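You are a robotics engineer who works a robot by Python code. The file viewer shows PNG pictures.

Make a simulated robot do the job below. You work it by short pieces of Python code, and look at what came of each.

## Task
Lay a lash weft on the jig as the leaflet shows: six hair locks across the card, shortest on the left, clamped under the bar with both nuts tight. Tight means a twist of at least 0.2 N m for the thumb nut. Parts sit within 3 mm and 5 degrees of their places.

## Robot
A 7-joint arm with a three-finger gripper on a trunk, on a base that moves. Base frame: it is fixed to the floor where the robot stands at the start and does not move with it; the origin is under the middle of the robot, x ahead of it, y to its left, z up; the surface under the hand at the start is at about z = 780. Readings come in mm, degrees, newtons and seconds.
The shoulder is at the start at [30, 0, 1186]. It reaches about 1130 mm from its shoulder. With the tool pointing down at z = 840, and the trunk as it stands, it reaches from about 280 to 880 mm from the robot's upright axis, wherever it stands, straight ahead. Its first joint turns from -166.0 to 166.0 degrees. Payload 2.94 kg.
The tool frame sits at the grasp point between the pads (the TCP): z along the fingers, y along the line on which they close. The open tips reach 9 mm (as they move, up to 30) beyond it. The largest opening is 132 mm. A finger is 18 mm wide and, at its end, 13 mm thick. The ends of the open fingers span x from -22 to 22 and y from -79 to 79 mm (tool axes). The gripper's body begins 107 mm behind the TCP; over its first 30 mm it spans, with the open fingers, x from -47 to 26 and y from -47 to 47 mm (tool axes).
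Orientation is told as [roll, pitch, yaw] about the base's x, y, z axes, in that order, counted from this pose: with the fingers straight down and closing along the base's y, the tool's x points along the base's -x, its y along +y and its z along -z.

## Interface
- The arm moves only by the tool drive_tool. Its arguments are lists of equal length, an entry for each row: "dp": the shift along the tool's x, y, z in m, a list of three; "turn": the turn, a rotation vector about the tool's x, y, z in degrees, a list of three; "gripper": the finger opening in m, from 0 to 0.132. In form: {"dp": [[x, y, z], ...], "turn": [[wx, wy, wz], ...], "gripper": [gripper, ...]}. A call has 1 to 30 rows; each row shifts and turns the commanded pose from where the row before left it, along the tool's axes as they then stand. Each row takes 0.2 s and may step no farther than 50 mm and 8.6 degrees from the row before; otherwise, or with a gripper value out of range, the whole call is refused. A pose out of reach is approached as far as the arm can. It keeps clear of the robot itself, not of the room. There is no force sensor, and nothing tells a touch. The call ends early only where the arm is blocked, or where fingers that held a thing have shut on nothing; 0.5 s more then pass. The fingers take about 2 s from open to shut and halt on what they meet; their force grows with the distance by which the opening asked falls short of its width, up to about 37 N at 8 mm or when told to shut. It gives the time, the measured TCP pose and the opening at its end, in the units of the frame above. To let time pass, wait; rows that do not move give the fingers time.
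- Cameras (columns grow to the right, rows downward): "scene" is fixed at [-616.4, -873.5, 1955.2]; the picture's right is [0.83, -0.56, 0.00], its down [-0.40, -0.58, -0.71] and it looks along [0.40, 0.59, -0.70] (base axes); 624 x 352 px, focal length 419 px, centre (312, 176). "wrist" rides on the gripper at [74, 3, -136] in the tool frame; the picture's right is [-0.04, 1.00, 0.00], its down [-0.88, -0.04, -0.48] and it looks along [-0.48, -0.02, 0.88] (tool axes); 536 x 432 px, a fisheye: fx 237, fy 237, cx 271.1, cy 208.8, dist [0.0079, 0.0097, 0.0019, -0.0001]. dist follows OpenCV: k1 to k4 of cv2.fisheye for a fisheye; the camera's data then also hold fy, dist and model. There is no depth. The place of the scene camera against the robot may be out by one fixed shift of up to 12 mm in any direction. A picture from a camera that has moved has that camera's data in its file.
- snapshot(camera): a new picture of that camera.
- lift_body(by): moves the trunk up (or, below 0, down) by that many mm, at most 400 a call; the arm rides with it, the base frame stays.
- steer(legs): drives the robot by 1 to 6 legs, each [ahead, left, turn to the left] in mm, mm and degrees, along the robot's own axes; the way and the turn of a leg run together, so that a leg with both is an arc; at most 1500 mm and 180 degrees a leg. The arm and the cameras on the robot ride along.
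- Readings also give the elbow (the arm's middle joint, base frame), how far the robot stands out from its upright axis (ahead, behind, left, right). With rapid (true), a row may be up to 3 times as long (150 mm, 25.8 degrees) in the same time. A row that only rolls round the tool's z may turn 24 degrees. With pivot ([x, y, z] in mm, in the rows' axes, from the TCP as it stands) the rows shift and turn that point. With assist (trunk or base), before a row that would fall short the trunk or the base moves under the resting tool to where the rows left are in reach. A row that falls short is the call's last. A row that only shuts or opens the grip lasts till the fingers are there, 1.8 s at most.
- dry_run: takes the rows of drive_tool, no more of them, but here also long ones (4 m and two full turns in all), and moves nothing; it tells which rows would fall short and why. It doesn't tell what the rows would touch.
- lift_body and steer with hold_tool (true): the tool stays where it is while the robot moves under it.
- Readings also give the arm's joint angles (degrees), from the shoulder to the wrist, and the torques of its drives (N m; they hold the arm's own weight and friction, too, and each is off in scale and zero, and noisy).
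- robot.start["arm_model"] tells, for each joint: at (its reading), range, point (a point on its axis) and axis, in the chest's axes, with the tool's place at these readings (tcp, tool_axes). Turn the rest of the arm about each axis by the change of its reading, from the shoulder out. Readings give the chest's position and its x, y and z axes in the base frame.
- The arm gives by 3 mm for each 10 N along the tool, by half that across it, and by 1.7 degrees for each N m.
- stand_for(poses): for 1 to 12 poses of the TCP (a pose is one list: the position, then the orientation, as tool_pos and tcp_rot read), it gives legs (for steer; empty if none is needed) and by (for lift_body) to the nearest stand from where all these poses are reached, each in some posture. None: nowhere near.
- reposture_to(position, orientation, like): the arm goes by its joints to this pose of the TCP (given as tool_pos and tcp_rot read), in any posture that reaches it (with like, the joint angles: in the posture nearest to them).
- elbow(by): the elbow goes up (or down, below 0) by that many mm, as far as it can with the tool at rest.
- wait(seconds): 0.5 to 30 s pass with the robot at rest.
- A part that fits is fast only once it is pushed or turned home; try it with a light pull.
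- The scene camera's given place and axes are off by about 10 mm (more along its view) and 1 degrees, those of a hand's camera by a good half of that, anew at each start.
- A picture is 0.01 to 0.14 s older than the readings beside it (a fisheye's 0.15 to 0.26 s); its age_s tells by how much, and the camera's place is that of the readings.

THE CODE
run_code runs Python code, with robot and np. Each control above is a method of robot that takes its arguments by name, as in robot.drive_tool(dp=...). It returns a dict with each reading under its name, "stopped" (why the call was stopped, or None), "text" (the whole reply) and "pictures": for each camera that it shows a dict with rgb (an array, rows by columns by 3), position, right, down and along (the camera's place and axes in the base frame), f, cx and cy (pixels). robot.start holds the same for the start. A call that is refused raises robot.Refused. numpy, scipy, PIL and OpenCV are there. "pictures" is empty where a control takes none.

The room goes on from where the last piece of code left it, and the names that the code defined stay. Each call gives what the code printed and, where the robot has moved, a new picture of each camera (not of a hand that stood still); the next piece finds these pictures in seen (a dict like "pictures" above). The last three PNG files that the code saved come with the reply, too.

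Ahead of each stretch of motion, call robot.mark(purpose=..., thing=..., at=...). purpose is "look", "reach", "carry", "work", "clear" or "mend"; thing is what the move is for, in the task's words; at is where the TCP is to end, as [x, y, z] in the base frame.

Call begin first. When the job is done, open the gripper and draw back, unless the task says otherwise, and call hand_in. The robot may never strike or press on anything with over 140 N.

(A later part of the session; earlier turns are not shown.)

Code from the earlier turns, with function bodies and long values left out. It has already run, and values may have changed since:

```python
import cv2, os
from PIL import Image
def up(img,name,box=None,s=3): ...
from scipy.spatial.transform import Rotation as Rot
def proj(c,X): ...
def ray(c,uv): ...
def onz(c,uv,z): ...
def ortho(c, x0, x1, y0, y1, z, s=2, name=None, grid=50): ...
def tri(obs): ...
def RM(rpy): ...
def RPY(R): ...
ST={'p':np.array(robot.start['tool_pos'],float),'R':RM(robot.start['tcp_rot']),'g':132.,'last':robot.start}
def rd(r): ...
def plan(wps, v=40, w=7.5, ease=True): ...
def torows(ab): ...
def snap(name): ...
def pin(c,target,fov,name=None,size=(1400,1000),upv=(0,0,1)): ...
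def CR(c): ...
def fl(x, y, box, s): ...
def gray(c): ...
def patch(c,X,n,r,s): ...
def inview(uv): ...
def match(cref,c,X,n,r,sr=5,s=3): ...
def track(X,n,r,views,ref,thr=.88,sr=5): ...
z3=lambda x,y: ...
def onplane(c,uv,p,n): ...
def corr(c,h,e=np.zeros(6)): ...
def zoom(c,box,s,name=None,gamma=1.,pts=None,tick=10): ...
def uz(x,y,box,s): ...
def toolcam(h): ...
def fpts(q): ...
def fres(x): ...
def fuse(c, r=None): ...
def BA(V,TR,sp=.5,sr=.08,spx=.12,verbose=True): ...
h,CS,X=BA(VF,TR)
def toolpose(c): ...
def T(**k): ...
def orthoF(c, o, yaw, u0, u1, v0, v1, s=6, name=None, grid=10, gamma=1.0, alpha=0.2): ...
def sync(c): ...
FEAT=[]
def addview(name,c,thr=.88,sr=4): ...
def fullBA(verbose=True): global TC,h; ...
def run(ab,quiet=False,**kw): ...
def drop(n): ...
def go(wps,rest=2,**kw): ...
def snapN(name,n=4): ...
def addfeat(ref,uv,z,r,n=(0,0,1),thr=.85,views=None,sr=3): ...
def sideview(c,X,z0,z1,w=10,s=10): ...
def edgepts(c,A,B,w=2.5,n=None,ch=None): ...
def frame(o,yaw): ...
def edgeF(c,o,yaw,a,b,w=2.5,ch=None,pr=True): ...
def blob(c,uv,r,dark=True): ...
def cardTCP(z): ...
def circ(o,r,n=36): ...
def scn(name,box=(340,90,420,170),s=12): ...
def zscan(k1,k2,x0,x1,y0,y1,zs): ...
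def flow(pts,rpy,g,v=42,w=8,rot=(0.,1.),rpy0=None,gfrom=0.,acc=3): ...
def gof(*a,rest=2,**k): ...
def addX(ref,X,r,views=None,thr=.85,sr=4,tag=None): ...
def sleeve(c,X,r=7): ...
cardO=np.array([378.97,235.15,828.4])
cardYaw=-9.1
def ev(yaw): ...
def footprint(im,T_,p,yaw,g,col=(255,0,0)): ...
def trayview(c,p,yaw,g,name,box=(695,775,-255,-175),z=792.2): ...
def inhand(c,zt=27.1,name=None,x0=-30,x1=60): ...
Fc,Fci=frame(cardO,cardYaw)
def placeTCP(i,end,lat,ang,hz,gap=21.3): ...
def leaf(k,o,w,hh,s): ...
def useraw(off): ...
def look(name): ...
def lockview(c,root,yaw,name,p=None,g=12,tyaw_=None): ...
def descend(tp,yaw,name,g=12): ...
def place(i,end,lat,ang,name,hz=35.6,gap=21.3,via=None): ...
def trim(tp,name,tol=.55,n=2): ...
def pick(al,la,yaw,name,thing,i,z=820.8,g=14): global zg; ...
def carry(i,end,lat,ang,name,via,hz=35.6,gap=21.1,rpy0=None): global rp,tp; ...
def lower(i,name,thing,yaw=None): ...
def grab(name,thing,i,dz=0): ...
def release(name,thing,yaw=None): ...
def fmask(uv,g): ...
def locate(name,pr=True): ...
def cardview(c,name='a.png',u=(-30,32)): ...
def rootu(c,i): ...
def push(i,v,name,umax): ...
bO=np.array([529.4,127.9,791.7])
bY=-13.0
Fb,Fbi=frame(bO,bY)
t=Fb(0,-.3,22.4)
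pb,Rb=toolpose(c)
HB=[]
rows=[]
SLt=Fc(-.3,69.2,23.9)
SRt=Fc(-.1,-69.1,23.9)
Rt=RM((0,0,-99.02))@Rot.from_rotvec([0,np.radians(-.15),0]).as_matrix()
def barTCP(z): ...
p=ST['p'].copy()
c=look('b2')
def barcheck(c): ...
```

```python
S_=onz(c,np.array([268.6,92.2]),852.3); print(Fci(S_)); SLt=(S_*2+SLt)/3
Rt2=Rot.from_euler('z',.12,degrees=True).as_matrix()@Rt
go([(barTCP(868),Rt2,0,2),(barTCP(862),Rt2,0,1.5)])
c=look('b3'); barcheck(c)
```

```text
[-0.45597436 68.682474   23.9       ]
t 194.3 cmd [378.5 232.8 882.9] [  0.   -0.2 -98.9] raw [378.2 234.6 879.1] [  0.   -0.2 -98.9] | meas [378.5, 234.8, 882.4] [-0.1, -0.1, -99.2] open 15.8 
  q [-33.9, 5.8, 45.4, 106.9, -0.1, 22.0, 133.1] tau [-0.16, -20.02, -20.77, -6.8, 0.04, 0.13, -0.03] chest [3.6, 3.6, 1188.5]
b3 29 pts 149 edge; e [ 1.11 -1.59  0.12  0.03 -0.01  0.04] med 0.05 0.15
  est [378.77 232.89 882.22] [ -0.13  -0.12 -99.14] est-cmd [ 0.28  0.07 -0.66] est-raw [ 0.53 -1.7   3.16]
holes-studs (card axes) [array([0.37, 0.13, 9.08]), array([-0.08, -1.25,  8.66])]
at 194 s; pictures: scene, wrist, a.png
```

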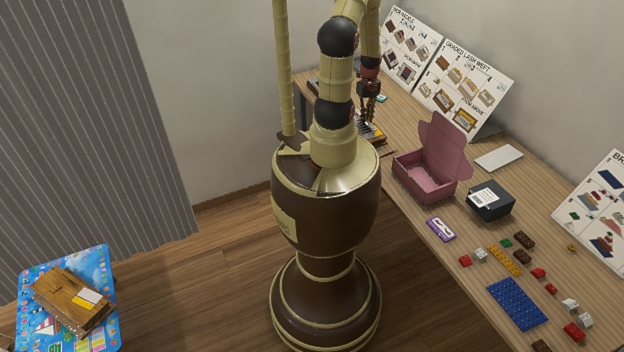

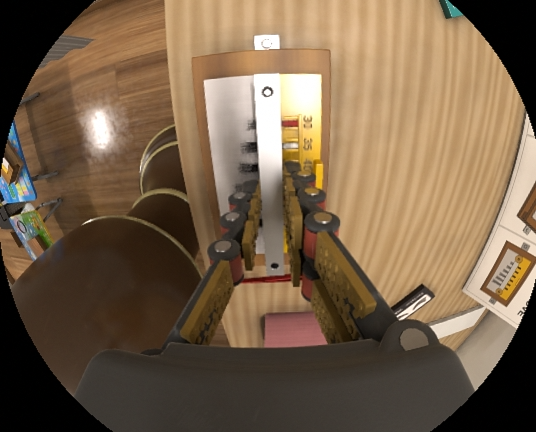

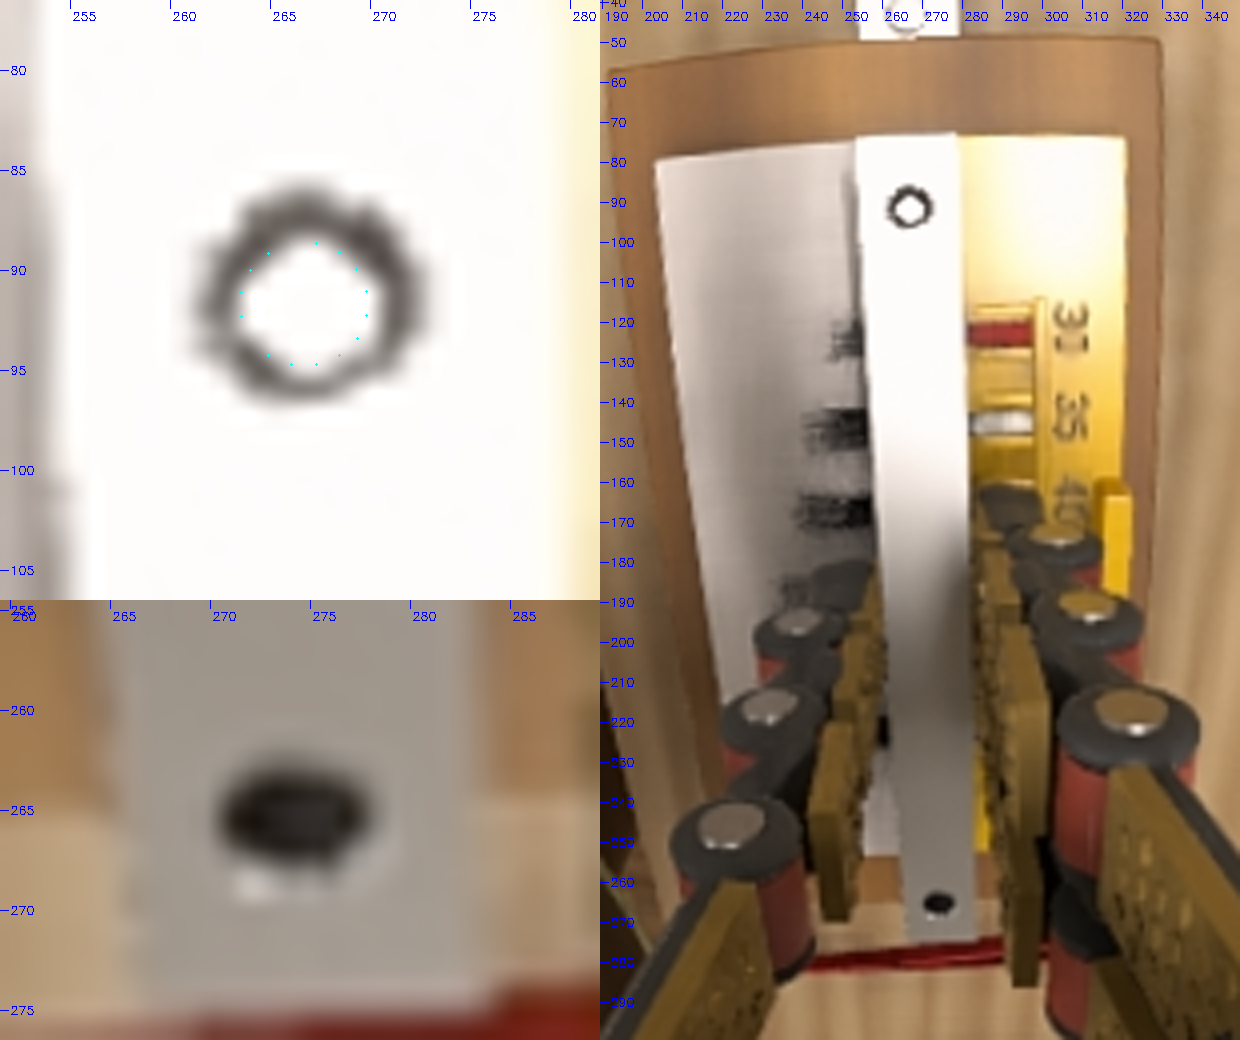

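```python
go([(ST['p']+[-.1,-.1,-10],None,0,1.7)])
c=look('b4'); barcheck(c)
```

```text
t 196.0 cmd [378.7 232.8 872.2] [  0.   -0.2 -98.9] raw [378.1 234.5 869.1] [  0.   -0.2 -98.9] | meas [377.3, 234.2, 873.6] [-0.2, -0.4, -99.2] open 15.8 
  q [-33.9, 6.7, 45.9, 106.4, -0.5, 21.2, 133.6] tau [-0.49, -18.77, -20.36, -6.92, -0.04, 0.17, 0.0] chest [3.4, 3.6, 1188.5]
b4 28 pts 156 edge; e [ 1.36 -1.41  0.94  0.02  0.02  0.  ] med 0.04 0.13
  est [378.48 232.12 874.14] [ -0.21  -0.38 -99.17] est-cmd [-0.19 -0.67  1.92] est-raw [ 0.34 -2.37  5.08]
holes-studs (card axes) [array([ 0.21, -0.78,  0.67]), array([-0.31, -2.16,  0.89])]
at 196 s; pictures: scene, wrist, a.png
```

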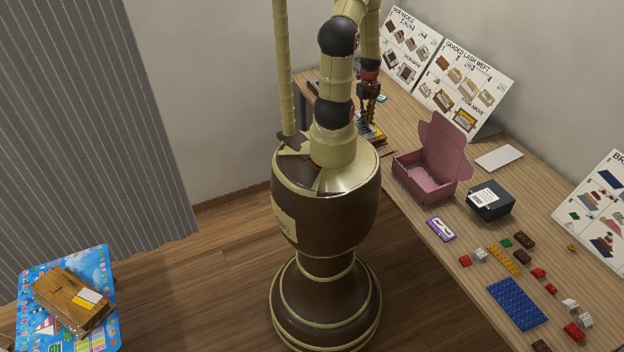

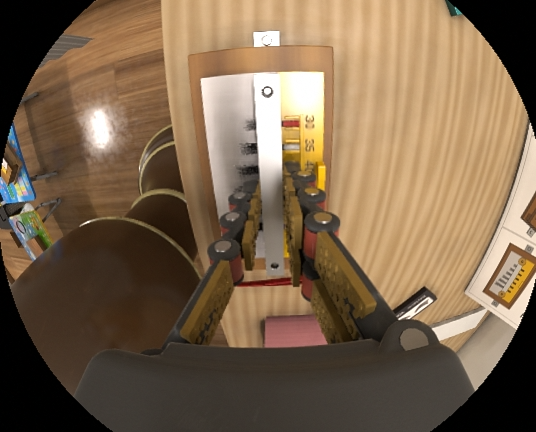

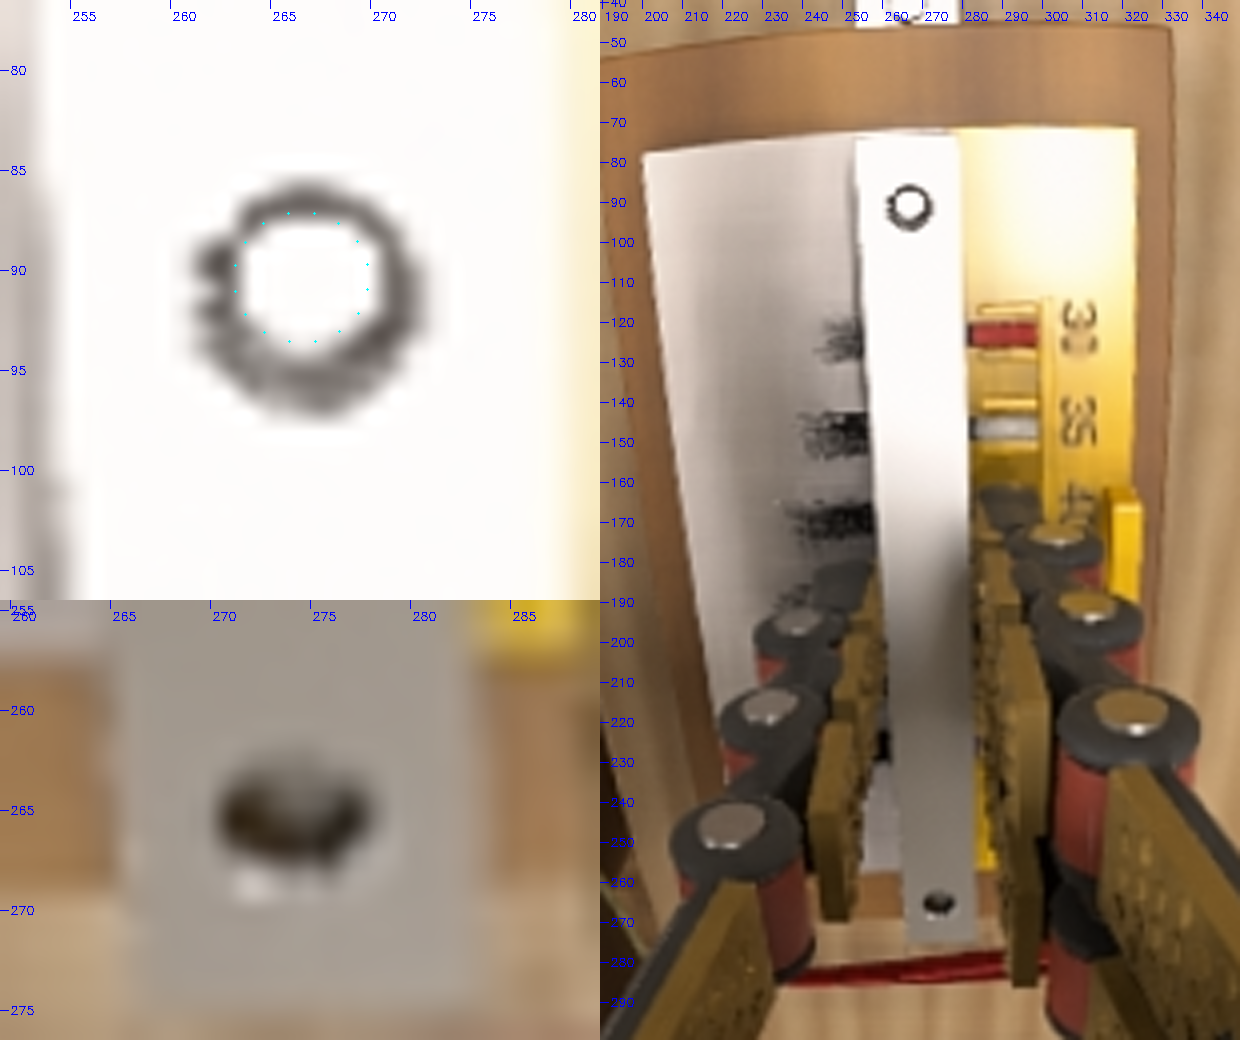

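```python
c=look('b10'); barcheck(c)
Image.fromarray(c['rgb']).resize((1072,864),Image.BICUBIC).save('b.png')
```

```text
b10 28 pts 156 edge; e [ 1.49 -1.35  1.08  0.    0.05  0.  ] med 0.07 0.13
  est [378.54 232.13 874.31] [ -0.23  -0.41 -99.17] est-cmd [0.06 0.01 0.17] est-raw [ 0.4  -2.36  5.25]
holes-studs (card axes) [array([ 0.25, -0.77,  0.81]), array([-0.26, -2.15,  1.1 ])]
at 196 s; pictures: a.png, b.png
```

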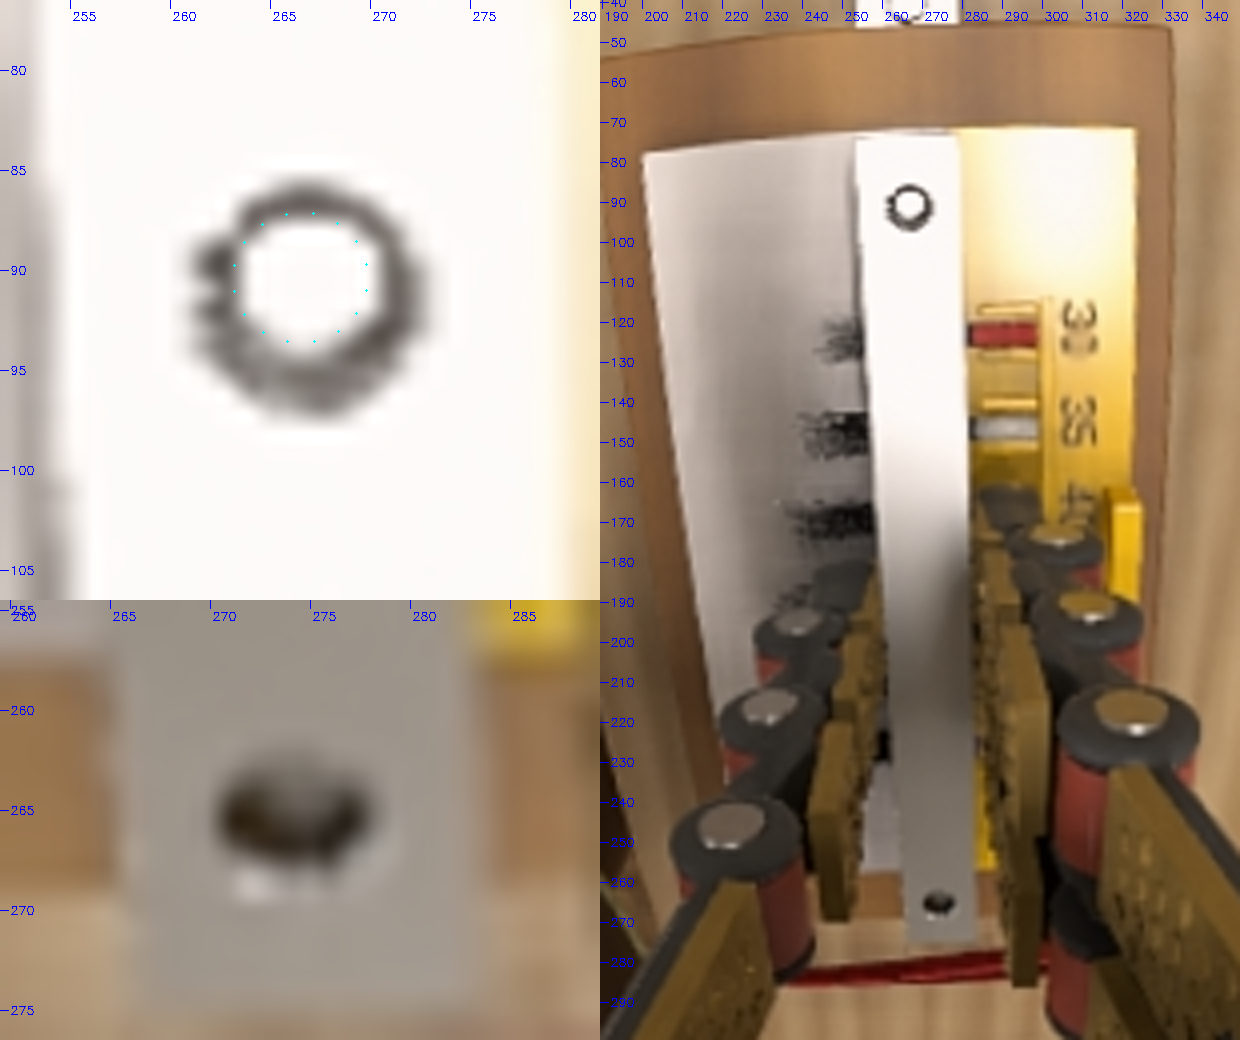

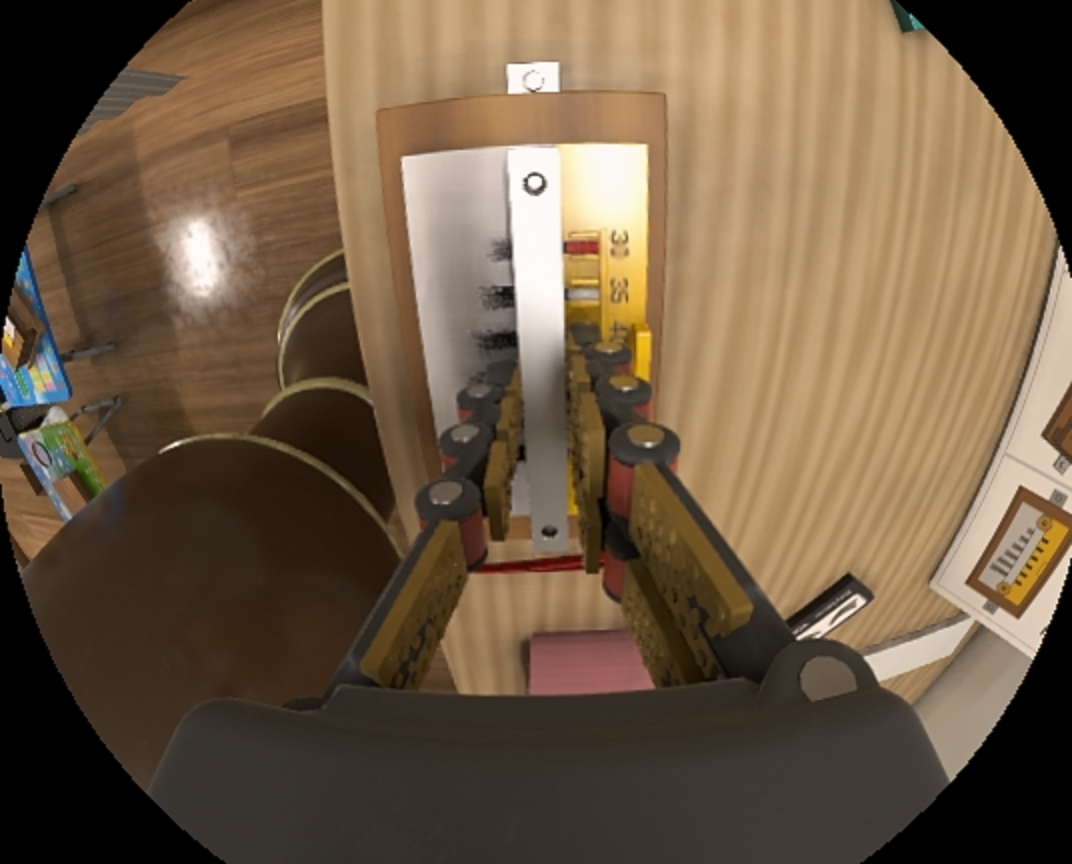

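```python
robot.mark(purpose='carry',thing='bar',at=[378.6,232.6,866])
p=ST['p'].copy()
r=go([(p+[0.1,0.5,-4.5],None,0,1.5)],rest=3)
c=look('b11'); barcheck(c)
```

```text
t 197.5 cmd [378.6 232.6 869.8] [  0.   -0.2 -98.9] raw [378.2 235.  864.6] [  0.   -0.2 -98.9] | meas [377.7, 234.0, 868.3] [-0.2, -0.2, -99.1] open 15.8 
  q [-33.9, 7.2, 46.3, 106.1, -0.1, 20.5, 133.1] tau [-0.49, -19.74, -20.8, -6.69, -0.08, 0.18, 0.02] chest [3.7, 3.6, 1188.5]
b11 24 pts 158 edge; e [ 0.72 -1.88  1.24  0.04  0.03 -0.03] med 0.06 0.12
  est [378.44 232.67 868.83] [ -0.19  -0.17 -99.14] est-cmd [-0.21  0.04 -0.98] est-raw [ 0.19 -2.32  4.27]
holes-studs (card axes) [array([ 0.05, -0.17, -4.37]), array([-0.4 , -1.54, -4.66])]
at 198 s; pictures: scene, wrist, a.png
```

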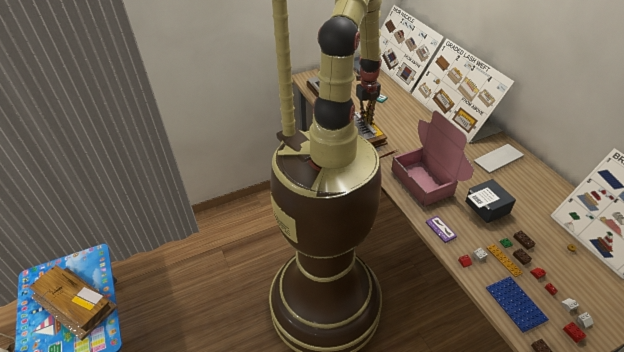

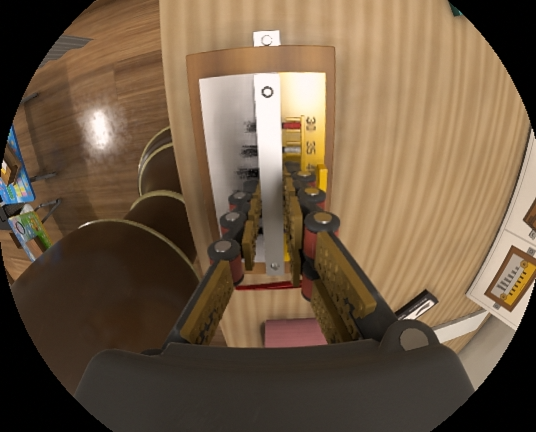

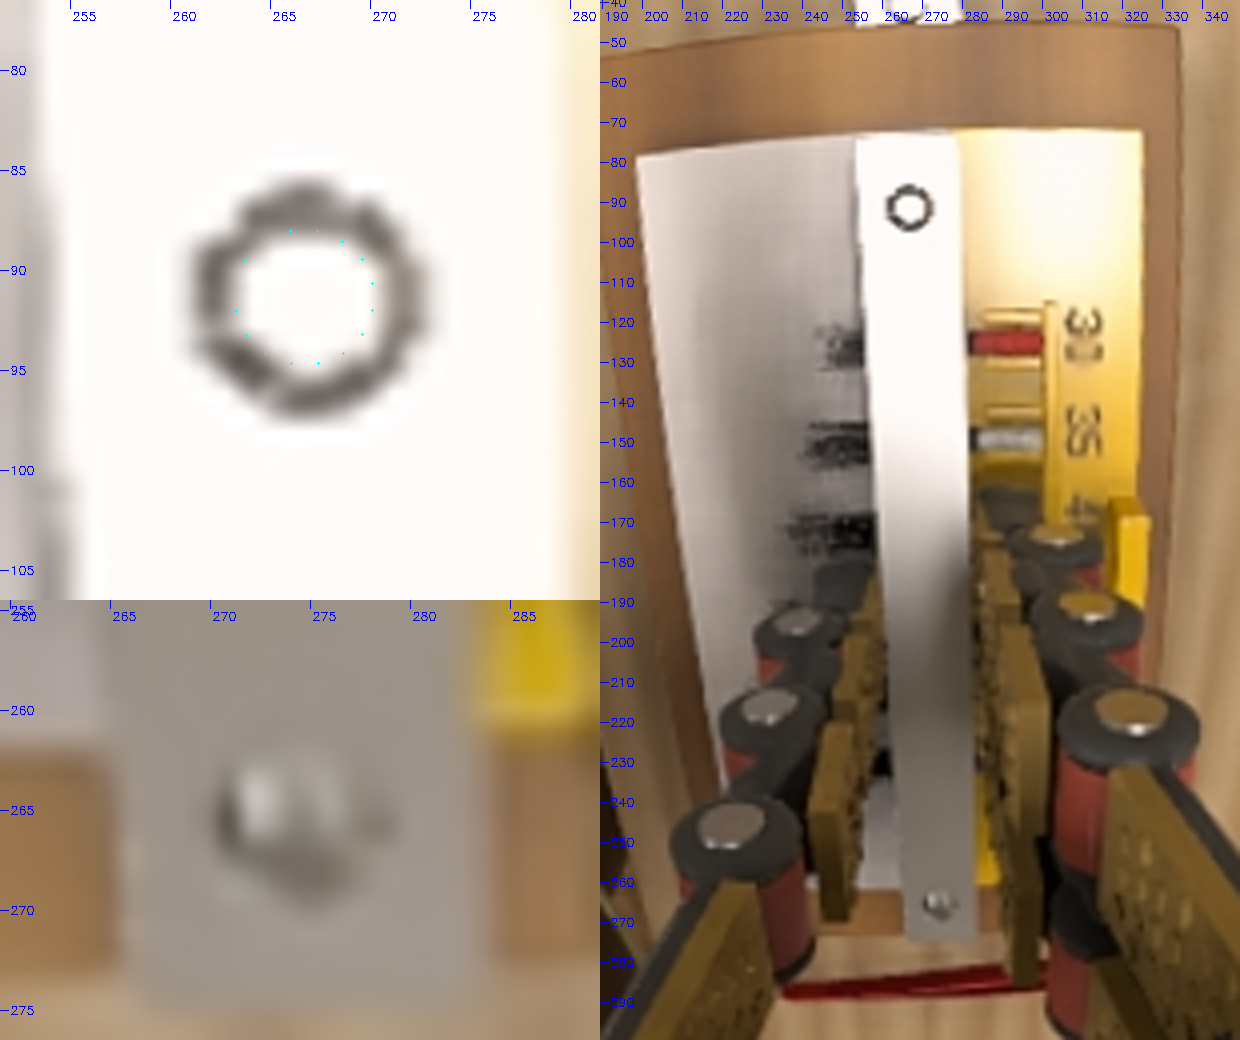

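```python
p=ST['p'].copy()
r=go([(p+[0,0.1,-4.5],None,0,1.5)],rest=3)
c=look('b12'); barcheck(c)
```

```text
t 199.0 cmd [378.4 232.8 864.3] [  0.   -0.2 -98.9] raw [378.2 235.1 860.1] [  0.   -0.2 -98.9] | meas [379.2, 233.4, 862.8] [-0.3, -0.2, -99.1] open 15.8 
  q [-33.8, 7.7, 46.5, 105.8, -0.1, 20.0, 132.9] tau [-0.31, -20.15, -21.14, -6.88, 0.0, 0.14, 0.0] chest [3.6, 3.7, 1188.5]
b12 19 pts 163 edge; e [ 0.67 -1.62  1.42  0.01  0.    0.04] med 0.1 0.12
  est [379.26 232.46 864.25] [ -0.26  -0.2  -99.09] est-cmd [ 0.82 -0.31 -0.08] est-raw [ 1.01 -2.63  4.19]
holes-studs (card axes) [array([ 0.8 , -0.25, -8.99]), array([ 0.48, -1.63, -9.21])]
at 199 s; pictures: scene, wrist, a.png
```

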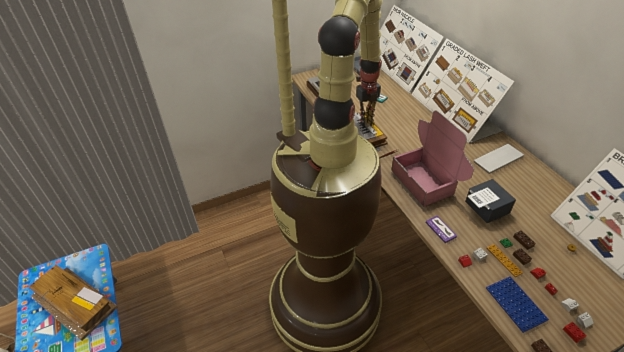

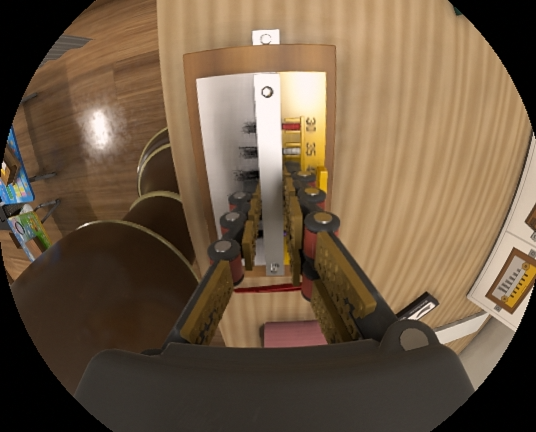

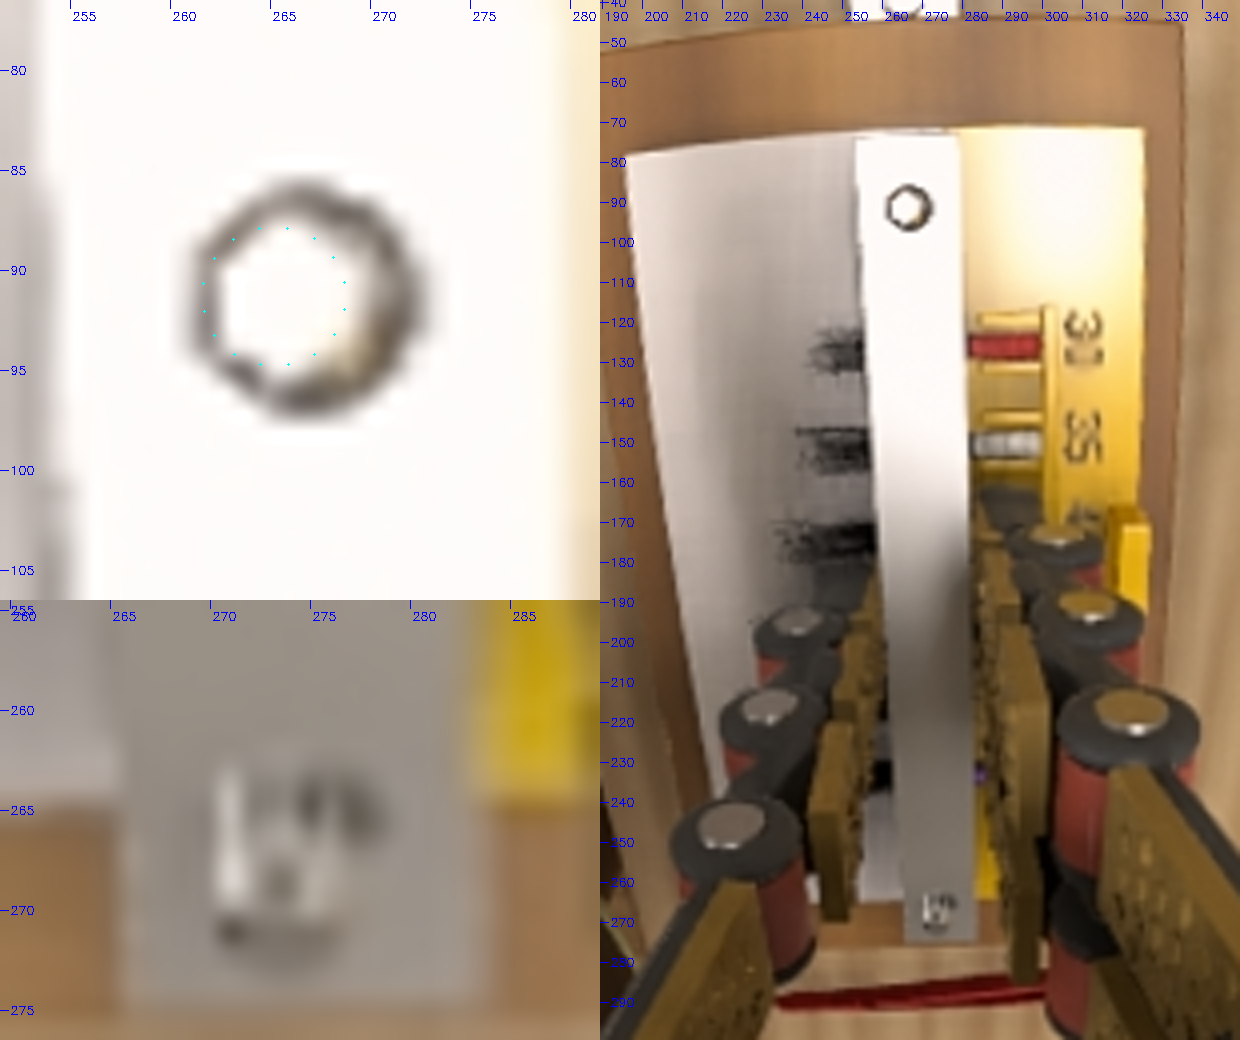

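```python
N1=np.array([415,17.2,793.])
out=[]
for k,cc in CS.items():
    uv=proj(cc,N1); d=np.linalg.norm(cc['position']-N1)
    if 20<uv[0]<516 and 20<uv[1]<345: out.append((d,k,uv.round(0)))
out.sort(key=lambda x:x[0])
for o in out[:40]: print(round(o[0]),o[1],o[2],CS[o[1]]['position'].round(0))
tiles=[]
for d,k,uv in out[:24]:
    u,v=int(uv[0]),int(uv[1]); im=zoom(CS[k],(u-20,v-20,u+20,v+20),6,None,.8,tick=20); cv2.putText(im,k,(150,230),0,.6,(255,0,0),2); tiles.append(im)
while len(tiles)%6: tiles.append(np.zeros_like(tiles[0]))
Image.fromarray(np.vstack([np.hstack(tiles[i:i+6]) for i in range(0,len(tiles),6)])).save('a.png')
```

```text
205 b1 [89. 98.] [461. 146. 945.]
223 b0 [108.  98.] [458. 147. 970.]
297 puc0 [137. 236.] [309. 207. 995.]
299 pub [137. 234.] [309. 207. 998.]
305 pgr [122. 138.] [ 384.  196. 1038.]
306 pua [140. 227.] [ 312.  208. 1009.]
307 p6 [135. 166.] [ 385.  198. 1038.]
308 pgb [126. 236.] [314. 224. 997.]
308 pgc0 [126. 237.] [313. 226. 996.]
312 ppr [111. 138.] [ 387.  211. 1035.]
318 pga [130. 230.] [ 314.  226. 1010.]
319 ppc0 [115. 236.] [317. 242. 997.]
320 ppb [115. 234.] [319. 242. 999.]
327 ppa [119. 229.] [ 320.  243. 1009.]
330 pbb [106. 235.] [320. 258. 998.]
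331 pbc0 [105. 237.] [318. 260. 997.]
336 q20 [140. 273.] [247. 230. 992.]
337 q1 [140. 273.] [246. 229. 992.]
340 q0 [141. 275.] [242. 231. 993.]
341 pba [110. 232.] [ 320.  261. 1011.]
343 pwc0 [ 95. 235.] [323. 277. 997.]
343 pwc1 [ 96. 237.] [322. 277. 997.]
343 pwa [ 98. 235.] [322. 275. 999.]
344 pwb [ 95. 237.] [321. 278. 996.]
346 pur [145. 270.] [ 242.  230. 1004.]
346 p4 [ 96. 170.] [ 395.  259. 1040.]
348 pbr [124. 215.] [ 401.  263. 1038.]
348 p5 [ 96. 172.] [ 394.  261. 1040.]
352 b12 [326. 311.] [394. 303. 997.]
352 q3 [116. 266.] [263. 265. 992.]
354 p2 [ 86. 239.] [326. 295. 994.]
355 b11 [326. 308.] [ 393.  303. 1001.]
355 p1 [ 88. 236.] [325. 293. 999.]
357 w13 [299. 307.] [ 429.  301. 1008.]
358 b4 [326. 304.] [ 393.  303. 1006.]
358 b10 [326. 304.] [ 393.  303. 1007.]
361 q4 [104. 262.] [272. 282. 991.]
363 b3 [325. 301.] [ 393.  304. 1015.]
365 w9 [299. 300.] [ 431.  301. 1022.]
369 p0 [ 91. 218.] [ 327.  292. 1023.]
at 199 s; pictures: a.png
```

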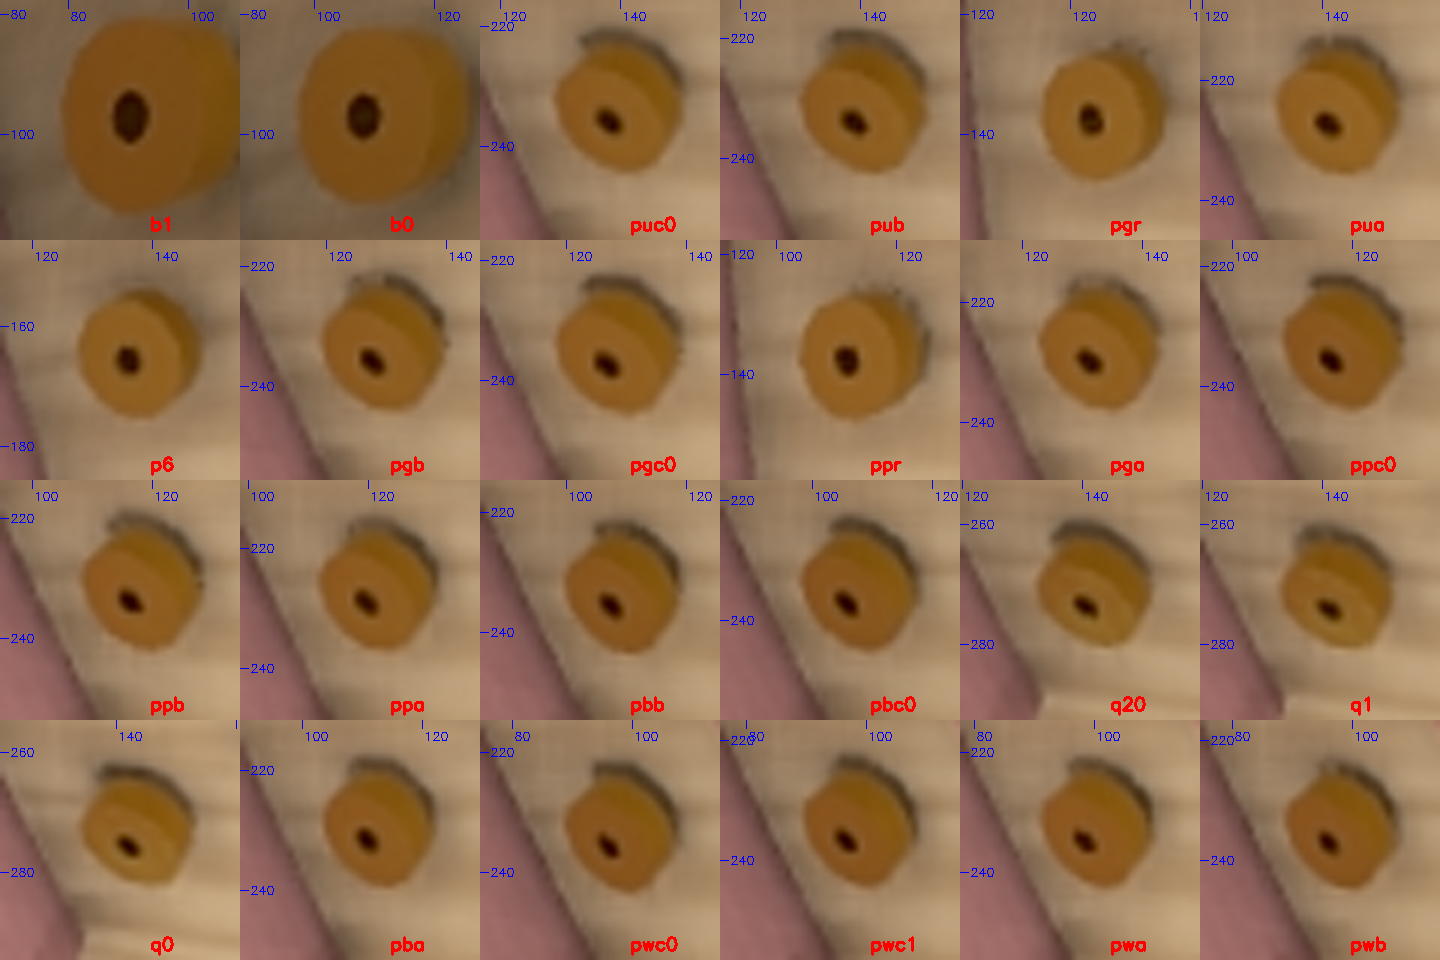

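```python
def dblob(c,uv,r=4):
    img=np.asarray(c.get('rgbf',c['rgb']),float)[...,0]
    uv=np.array(uv,float)
    for it in range(3):
        u,v=int(round(uv[0])),int(round(uv[1])); P=img[v-r:v+r+1,u-r:u+r+1]
        Y,X=np.mgrid[v-r:v+r+1,u-r:u+r+1]; m=(X-uv[0])**2+(Y-uv[1])**2<=r*r
        bg=np.percentile(P[m],80); w=np.clip(bg*.85-P,0,None)*m
        uv=np.array([(w*X).sum(),(w*Y).sum()])/w.sum()
    return uv
obs={k:dblob(CS[k],proj(CS[k],N1),6 if d<250 else 4) for d,k,uv in out[:40]}
X,res=tri([(CS[k],v) for k,v in obs.items()]); print(X,np.abs(np.array(res)).mean(0),res[:3])
N1=X
a=orthoF(CS['b1'],N1,0,-25,25,-25,25,12,None,5,.7); b=orthoF(CS['p6'],N1,0,-25,25,-25,25,12,None,5,.7)
Image.fromarray(np.hstack([a,b])).save('a.png')
zoom(CS['p6'],(0,40,240,340),4,'b.png',.8,tick=20); zoom(CS['q0'],(0,100,240,400),4,'c.png',.8,tick=20);
```

```text
code92:9: RuntimeWarning: invalid value encountered in divide
  uv=np.array([(w*X).sum(),(w*Y).sum()])/w.sum()
[nan nan nan] [nan nan] [array([nan, nan]), array([nan, nan]), array([nan, nan])]
at 199 s; pictures: a.png, b.png, c.png
```

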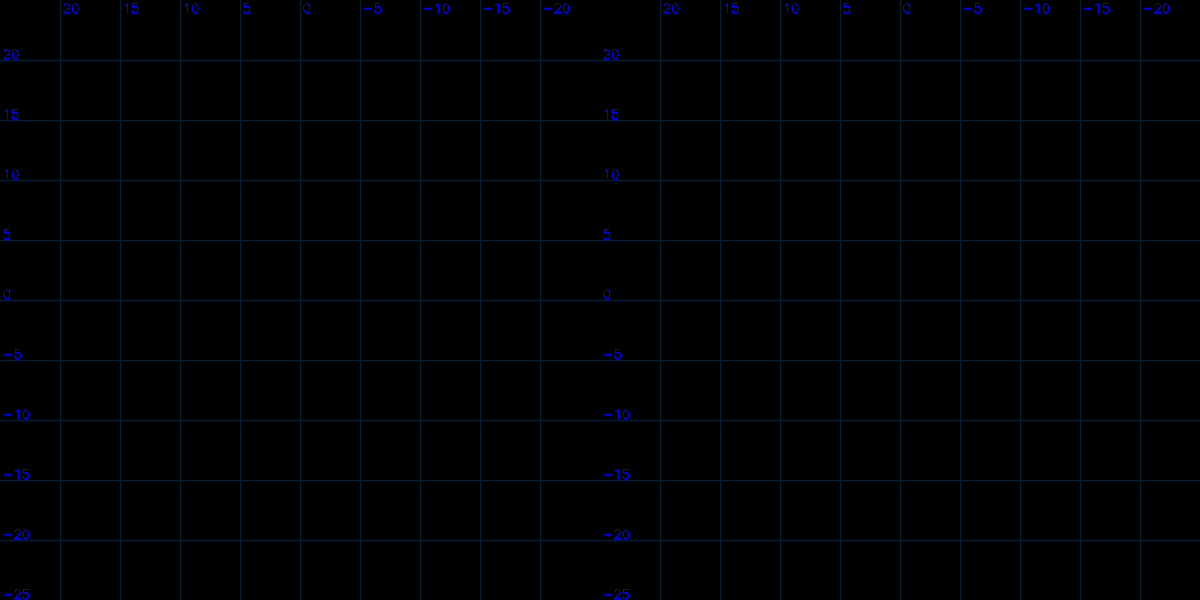

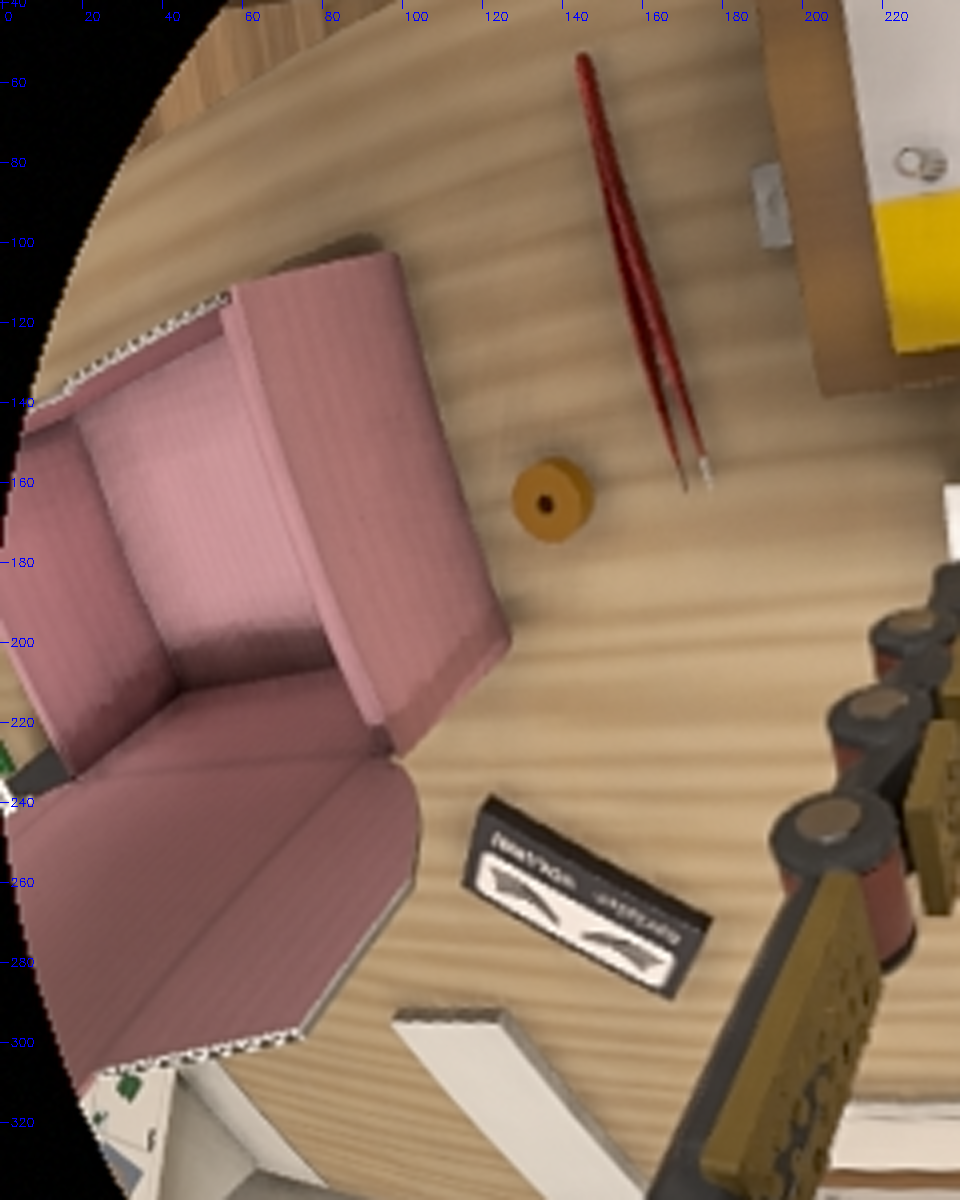

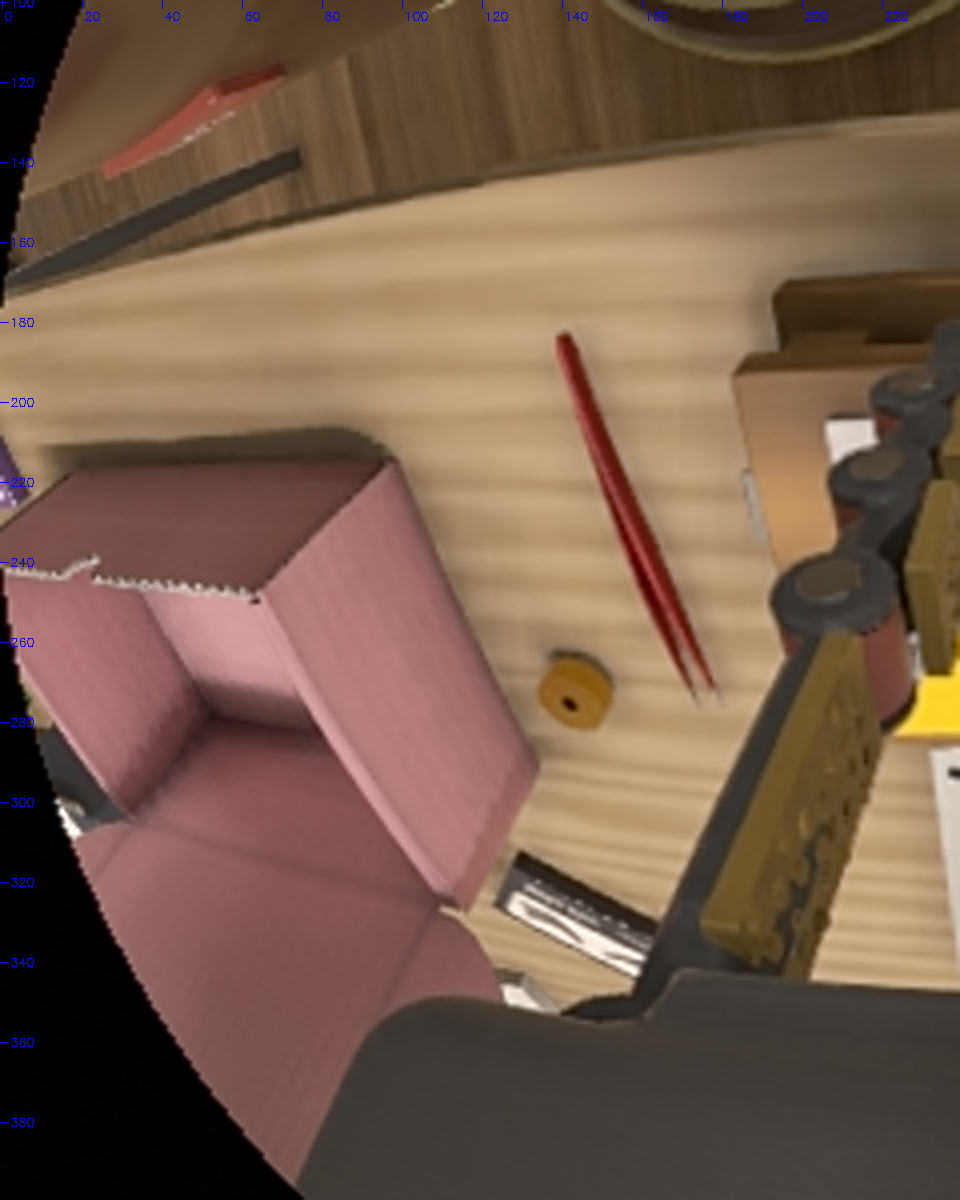

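```python
N1=np.array([415,17.2,793.])
obs={k:dblob(CS[k],proj(CS[k],N1),6 if d<250 else 4) for d,k,uv in out[:40] if uv[0]<200}
obs={k:v for k,v in obs.items() if np.isfinite(v).all()}
X,res=tri([(CS[k],v) for k,v in obs.items()]); print(X,np.abs(np.array(res)).mean(0),res[:3])
N1=X
a=orthoF(CS['b1'],N1,0,-25,25,-25,25,12,None,5,.7); b=orthoF(CS['p6'],N1,0,-25,25,-25,25,12,None,5,.7)
Image.fromarray(np.hstack([a,b])).save('a.png')
print('bottom front'); T(p6=(98.5,102.5),q0=(97.5,213.5))
print('bottom back'); T(p6=(127.3,200),q0=(134,291))
print('top front'); T(p6=(58,110.5),q0=(65,247.5))
print('top back'); T(p6=(98.5,228.5),q0=(116,327))
print('flap corner'); T(p6=(102,260),b1=(0,0)) if 0 else None
zoom(CS['b1'],(0,0,240,340),4,'b.png',.8,tick=20); zoom(CS['p4'],(0,40,240,340),4,'c.png',.8,tick=20);
```

```text
[414.78859515  19.96989875 794.26406755] [0.15757576 0.12727273] [array([ 0.3, -1. ]), array([ 1.3, -0.2]), array([-0.3, -0. ])]
bottom front
[319.8  -8.  781.2] [[-0.3, 0.0], [0.3, -0.0]]
bottom back
[455.1 -28.2 782.9] [[-0.0, 0.0], [0.0, -0.0]]
top front
[320.1  -4.1 853.5] [[0.5, -0.0], [-0.4, 0.1]]
top back
[456.2 -29.3 852.3] [[0.8, -0.2], [-0.7, 0.2]]
flap corner
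at 199 s; pictures: a.png, b.png, c.png
```

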